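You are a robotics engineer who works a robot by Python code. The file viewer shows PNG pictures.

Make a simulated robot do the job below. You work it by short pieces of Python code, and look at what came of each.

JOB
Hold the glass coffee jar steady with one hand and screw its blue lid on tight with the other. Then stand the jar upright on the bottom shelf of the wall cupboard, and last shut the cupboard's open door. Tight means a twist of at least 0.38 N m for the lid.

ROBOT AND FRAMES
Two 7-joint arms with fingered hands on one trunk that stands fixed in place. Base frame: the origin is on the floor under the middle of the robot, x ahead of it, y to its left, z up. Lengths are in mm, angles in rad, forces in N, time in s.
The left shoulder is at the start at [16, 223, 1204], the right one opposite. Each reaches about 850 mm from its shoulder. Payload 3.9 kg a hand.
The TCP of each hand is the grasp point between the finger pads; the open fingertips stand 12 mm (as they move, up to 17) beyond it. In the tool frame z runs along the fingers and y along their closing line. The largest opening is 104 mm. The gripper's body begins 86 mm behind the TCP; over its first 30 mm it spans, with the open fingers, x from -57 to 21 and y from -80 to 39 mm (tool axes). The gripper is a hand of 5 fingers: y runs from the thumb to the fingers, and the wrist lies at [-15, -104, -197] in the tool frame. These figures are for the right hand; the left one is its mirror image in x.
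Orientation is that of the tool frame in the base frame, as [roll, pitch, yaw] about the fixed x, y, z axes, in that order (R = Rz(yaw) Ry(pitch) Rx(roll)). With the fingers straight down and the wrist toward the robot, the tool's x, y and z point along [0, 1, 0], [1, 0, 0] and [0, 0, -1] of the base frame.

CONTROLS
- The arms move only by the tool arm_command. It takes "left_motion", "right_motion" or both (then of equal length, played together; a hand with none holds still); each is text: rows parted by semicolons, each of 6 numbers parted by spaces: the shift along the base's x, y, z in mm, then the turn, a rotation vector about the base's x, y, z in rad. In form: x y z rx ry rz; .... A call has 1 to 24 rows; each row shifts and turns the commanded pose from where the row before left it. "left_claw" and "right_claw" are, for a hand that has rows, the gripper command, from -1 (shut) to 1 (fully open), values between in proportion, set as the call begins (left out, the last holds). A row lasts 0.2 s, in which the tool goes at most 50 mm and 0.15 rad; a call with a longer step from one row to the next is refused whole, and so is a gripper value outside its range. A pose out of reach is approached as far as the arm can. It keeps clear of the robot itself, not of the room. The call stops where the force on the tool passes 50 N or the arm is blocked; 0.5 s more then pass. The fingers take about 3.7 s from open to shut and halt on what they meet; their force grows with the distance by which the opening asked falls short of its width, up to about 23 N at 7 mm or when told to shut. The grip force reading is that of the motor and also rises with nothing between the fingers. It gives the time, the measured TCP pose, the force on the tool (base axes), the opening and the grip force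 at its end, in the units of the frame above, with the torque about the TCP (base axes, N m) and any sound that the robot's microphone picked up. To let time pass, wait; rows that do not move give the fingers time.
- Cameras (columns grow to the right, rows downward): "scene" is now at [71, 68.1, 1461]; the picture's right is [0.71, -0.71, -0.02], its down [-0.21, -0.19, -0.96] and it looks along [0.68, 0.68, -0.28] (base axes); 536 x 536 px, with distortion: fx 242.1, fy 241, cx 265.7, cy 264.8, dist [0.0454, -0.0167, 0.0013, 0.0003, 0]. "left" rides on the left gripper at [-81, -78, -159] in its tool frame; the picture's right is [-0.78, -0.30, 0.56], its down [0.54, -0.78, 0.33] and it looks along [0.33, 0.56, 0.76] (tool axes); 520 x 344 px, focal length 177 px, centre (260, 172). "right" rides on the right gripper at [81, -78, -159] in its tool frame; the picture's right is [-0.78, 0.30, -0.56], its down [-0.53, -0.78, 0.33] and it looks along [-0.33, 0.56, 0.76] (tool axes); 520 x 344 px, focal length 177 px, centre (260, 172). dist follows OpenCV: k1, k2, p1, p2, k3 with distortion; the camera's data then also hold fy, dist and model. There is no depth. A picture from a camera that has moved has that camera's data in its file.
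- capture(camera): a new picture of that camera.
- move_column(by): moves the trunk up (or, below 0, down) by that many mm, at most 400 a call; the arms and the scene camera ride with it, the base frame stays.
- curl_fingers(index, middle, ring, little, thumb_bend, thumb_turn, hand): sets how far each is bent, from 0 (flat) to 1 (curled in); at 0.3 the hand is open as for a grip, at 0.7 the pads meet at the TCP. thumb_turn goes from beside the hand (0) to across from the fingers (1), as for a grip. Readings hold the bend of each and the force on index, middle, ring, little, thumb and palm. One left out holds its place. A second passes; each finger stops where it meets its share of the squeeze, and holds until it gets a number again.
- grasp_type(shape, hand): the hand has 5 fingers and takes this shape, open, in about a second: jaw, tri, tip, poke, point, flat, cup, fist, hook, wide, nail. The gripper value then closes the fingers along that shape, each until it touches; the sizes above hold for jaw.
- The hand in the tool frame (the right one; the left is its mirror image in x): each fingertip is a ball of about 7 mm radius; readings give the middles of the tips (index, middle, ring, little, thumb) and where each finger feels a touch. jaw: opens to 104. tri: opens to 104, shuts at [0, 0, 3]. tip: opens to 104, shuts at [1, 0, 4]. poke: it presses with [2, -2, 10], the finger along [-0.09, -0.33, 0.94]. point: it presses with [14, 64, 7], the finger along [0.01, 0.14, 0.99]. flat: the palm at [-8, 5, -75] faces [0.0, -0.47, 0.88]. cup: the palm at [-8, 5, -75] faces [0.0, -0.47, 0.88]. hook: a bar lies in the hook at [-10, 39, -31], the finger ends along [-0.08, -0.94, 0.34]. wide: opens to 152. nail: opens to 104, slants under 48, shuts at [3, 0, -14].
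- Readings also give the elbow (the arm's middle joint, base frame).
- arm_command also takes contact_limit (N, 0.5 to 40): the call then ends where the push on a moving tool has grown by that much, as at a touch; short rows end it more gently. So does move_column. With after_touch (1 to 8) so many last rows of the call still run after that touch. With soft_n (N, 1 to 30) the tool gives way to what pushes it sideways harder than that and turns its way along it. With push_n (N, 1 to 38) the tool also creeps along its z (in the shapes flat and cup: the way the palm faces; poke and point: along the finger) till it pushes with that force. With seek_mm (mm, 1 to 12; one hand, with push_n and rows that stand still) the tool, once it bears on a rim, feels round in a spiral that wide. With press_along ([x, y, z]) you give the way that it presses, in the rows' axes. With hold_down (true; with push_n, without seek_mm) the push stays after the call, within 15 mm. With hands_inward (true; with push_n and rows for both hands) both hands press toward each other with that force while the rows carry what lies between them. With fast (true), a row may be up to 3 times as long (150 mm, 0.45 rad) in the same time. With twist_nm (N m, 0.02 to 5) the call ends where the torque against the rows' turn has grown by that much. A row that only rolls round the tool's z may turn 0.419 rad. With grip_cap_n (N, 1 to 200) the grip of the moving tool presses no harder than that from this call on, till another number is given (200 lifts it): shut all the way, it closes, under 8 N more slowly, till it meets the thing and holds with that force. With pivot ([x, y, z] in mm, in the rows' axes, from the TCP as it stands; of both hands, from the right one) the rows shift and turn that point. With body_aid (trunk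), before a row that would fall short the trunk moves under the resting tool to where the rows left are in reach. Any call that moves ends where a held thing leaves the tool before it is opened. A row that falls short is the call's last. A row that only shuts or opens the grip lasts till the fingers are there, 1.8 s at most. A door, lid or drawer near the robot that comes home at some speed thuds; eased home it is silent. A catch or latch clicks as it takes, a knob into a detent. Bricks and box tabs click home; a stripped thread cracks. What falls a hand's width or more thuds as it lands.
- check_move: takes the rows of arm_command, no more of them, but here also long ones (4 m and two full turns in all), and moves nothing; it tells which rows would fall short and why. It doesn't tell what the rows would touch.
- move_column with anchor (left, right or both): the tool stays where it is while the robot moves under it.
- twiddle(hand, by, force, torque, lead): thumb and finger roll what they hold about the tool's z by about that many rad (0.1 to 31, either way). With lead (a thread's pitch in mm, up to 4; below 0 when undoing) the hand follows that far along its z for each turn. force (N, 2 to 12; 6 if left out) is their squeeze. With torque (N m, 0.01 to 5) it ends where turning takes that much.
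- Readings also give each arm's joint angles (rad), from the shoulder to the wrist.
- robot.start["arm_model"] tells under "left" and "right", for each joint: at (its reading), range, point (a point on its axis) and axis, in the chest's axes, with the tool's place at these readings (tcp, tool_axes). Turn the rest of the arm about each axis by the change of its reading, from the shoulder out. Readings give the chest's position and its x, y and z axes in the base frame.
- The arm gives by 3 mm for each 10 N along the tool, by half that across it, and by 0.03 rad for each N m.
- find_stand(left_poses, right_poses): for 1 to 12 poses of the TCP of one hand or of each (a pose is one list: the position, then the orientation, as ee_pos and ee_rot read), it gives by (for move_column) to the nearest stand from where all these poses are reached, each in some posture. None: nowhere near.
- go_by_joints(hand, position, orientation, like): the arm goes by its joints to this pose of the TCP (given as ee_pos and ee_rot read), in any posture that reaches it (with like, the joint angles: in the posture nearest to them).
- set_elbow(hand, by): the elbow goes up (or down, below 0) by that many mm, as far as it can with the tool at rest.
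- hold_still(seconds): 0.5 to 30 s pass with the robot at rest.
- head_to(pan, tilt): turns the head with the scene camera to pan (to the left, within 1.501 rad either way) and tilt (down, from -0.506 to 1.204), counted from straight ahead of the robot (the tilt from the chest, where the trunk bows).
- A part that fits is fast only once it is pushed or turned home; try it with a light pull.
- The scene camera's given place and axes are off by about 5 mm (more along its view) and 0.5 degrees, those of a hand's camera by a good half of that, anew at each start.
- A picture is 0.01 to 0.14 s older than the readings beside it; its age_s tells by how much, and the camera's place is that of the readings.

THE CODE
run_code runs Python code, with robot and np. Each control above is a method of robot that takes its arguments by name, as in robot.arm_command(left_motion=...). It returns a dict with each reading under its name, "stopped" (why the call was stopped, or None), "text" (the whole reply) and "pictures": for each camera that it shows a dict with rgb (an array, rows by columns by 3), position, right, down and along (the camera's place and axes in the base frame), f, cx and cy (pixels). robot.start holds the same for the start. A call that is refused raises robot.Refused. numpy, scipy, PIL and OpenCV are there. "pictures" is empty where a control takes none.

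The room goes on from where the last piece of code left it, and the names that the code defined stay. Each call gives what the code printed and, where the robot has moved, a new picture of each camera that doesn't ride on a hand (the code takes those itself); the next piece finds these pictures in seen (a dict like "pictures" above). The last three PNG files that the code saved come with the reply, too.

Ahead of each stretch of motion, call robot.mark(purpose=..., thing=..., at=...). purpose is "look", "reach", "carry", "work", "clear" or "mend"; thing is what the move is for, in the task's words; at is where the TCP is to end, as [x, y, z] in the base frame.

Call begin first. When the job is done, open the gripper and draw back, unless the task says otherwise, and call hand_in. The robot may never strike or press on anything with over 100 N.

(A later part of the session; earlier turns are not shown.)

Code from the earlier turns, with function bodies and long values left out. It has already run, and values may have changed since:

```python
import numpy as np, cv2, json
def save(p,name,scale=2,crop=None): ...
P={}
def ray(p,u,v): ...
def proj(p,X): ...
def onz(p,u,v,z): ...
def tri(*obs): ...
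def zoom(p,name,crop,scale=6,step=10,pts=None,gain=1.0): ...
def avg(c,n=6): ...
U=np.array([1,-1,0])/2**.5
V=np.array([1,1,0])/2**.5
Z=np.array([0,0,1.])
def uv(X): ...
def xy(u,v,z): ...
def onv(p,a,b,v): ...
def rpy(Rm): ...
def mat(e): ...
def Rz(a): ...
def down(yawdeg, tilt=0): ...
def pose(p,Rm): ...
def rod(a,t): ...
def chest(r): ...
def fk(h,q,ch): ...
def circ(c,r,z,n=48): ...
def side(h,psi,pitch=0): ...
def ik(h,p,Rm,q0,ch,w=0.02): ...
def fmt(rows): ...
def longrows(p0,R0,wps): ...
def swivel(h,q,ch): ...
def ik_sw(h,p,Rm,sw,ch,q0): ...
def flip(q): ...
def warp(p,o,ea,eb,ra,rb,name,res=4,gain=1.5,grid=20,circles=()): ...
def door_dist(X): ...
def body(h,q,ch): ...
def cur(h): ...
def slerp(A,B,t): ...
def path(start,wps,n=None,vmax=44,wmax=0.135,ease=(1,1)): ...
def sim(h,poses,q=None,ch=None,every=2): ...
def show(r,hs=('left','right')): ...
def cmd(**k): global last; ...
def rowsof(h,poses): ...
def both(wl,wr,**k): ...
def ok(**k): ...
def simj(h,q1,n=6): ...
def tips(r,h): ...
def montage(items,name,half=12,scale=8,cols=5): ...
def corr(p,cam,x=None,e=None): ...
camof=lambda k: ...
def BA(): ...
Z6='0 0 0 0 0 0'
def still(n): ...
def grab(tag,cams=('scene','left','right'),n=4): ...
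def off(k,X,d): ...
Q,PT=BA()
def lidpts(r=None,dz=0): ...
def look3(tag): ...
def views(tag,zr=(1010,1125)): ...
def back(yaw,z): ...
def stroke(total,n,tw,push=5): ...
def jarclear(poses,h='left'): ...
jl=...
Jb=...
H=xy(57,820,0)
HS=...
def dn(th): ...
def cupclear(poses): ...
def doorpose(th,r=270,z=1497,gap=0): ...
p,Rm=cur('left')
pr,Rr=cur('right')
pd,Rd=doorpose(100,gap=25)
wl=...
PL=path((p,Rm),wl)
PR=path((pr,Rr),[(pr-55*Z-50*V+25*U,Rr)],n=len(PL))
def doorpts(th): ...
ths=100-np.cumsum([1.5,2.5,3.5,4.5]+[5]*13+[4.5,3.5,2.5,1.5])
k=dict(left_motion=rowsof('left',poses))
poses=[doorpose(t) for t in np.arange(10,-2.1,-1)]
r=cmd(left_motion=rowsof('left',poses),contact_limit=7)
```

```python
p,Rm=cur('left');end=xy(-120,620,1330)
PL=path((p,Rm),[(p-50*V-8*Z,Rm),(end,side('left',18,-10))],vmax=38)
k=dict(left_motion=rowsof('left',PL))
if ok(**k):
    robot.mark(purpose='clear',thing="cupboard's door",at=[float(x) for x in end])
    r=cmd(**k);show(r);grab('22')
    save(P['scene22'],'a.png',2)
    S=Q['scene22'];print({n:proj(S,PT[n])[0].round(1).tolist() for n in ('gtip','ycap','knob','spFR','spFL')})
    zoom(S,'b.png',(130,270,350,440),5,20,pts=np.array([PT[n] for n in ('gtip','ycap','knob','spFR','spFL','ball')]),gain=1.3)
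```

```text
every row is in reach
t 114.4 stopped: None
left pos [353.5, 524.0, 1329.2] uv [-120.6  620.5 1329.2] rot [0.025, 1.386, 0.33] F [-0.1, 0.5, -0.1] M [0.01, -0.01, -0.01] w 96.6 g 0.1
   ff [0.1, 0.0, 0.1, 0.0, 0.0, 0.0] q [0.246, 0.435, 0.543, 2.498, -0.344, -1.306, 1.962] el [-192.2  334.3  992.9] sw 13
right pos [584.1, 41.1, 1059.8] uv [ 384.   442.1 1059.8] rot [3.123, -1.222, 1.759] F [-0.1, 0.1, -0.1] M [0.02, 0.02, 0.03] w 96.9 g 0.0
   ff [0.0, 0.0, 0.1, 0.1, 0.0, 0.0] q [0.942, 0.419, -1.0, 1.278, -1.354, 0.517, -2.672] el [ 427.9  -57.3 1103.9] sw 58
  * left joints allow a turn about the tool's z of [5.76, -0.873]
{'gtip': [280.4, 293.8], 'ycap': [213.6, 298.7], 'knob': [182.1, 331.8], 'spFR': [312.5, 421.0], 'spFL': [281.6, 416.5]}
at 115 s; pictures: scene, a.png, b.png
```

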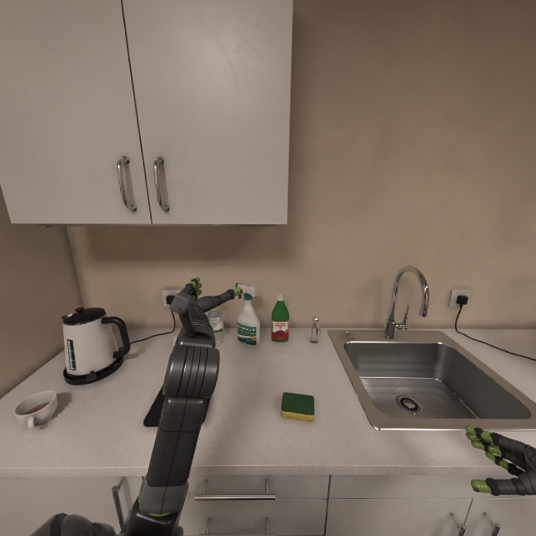

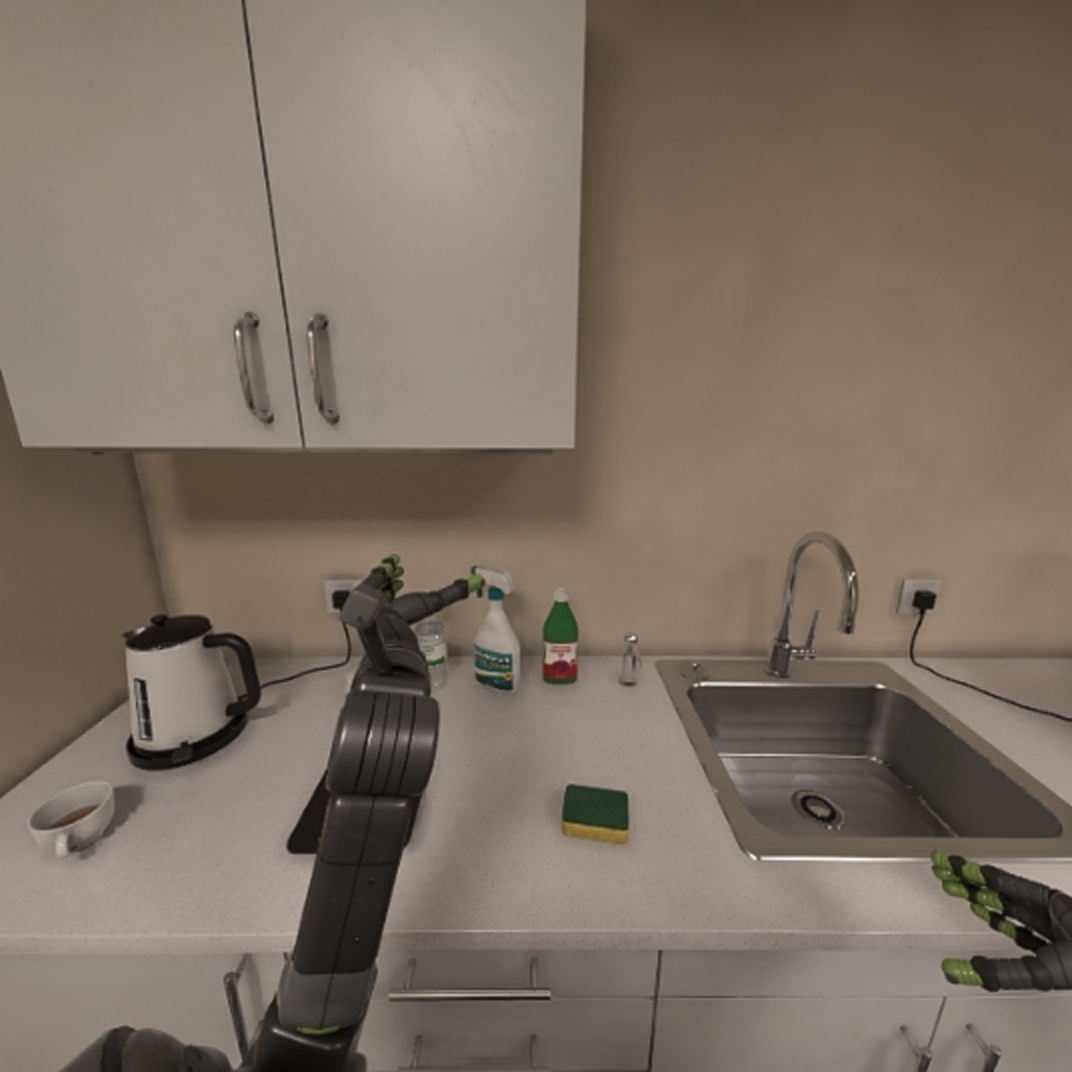

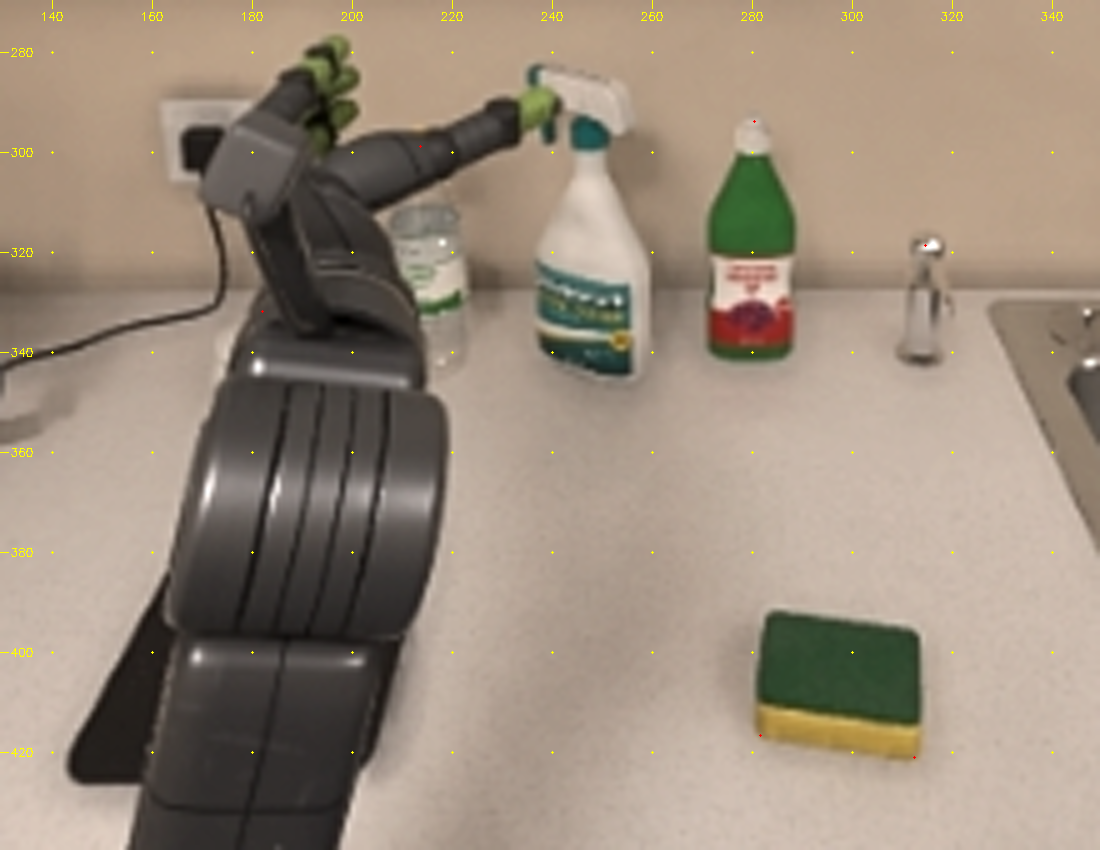

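Request:
hand_in()

```text
Handed in.
```

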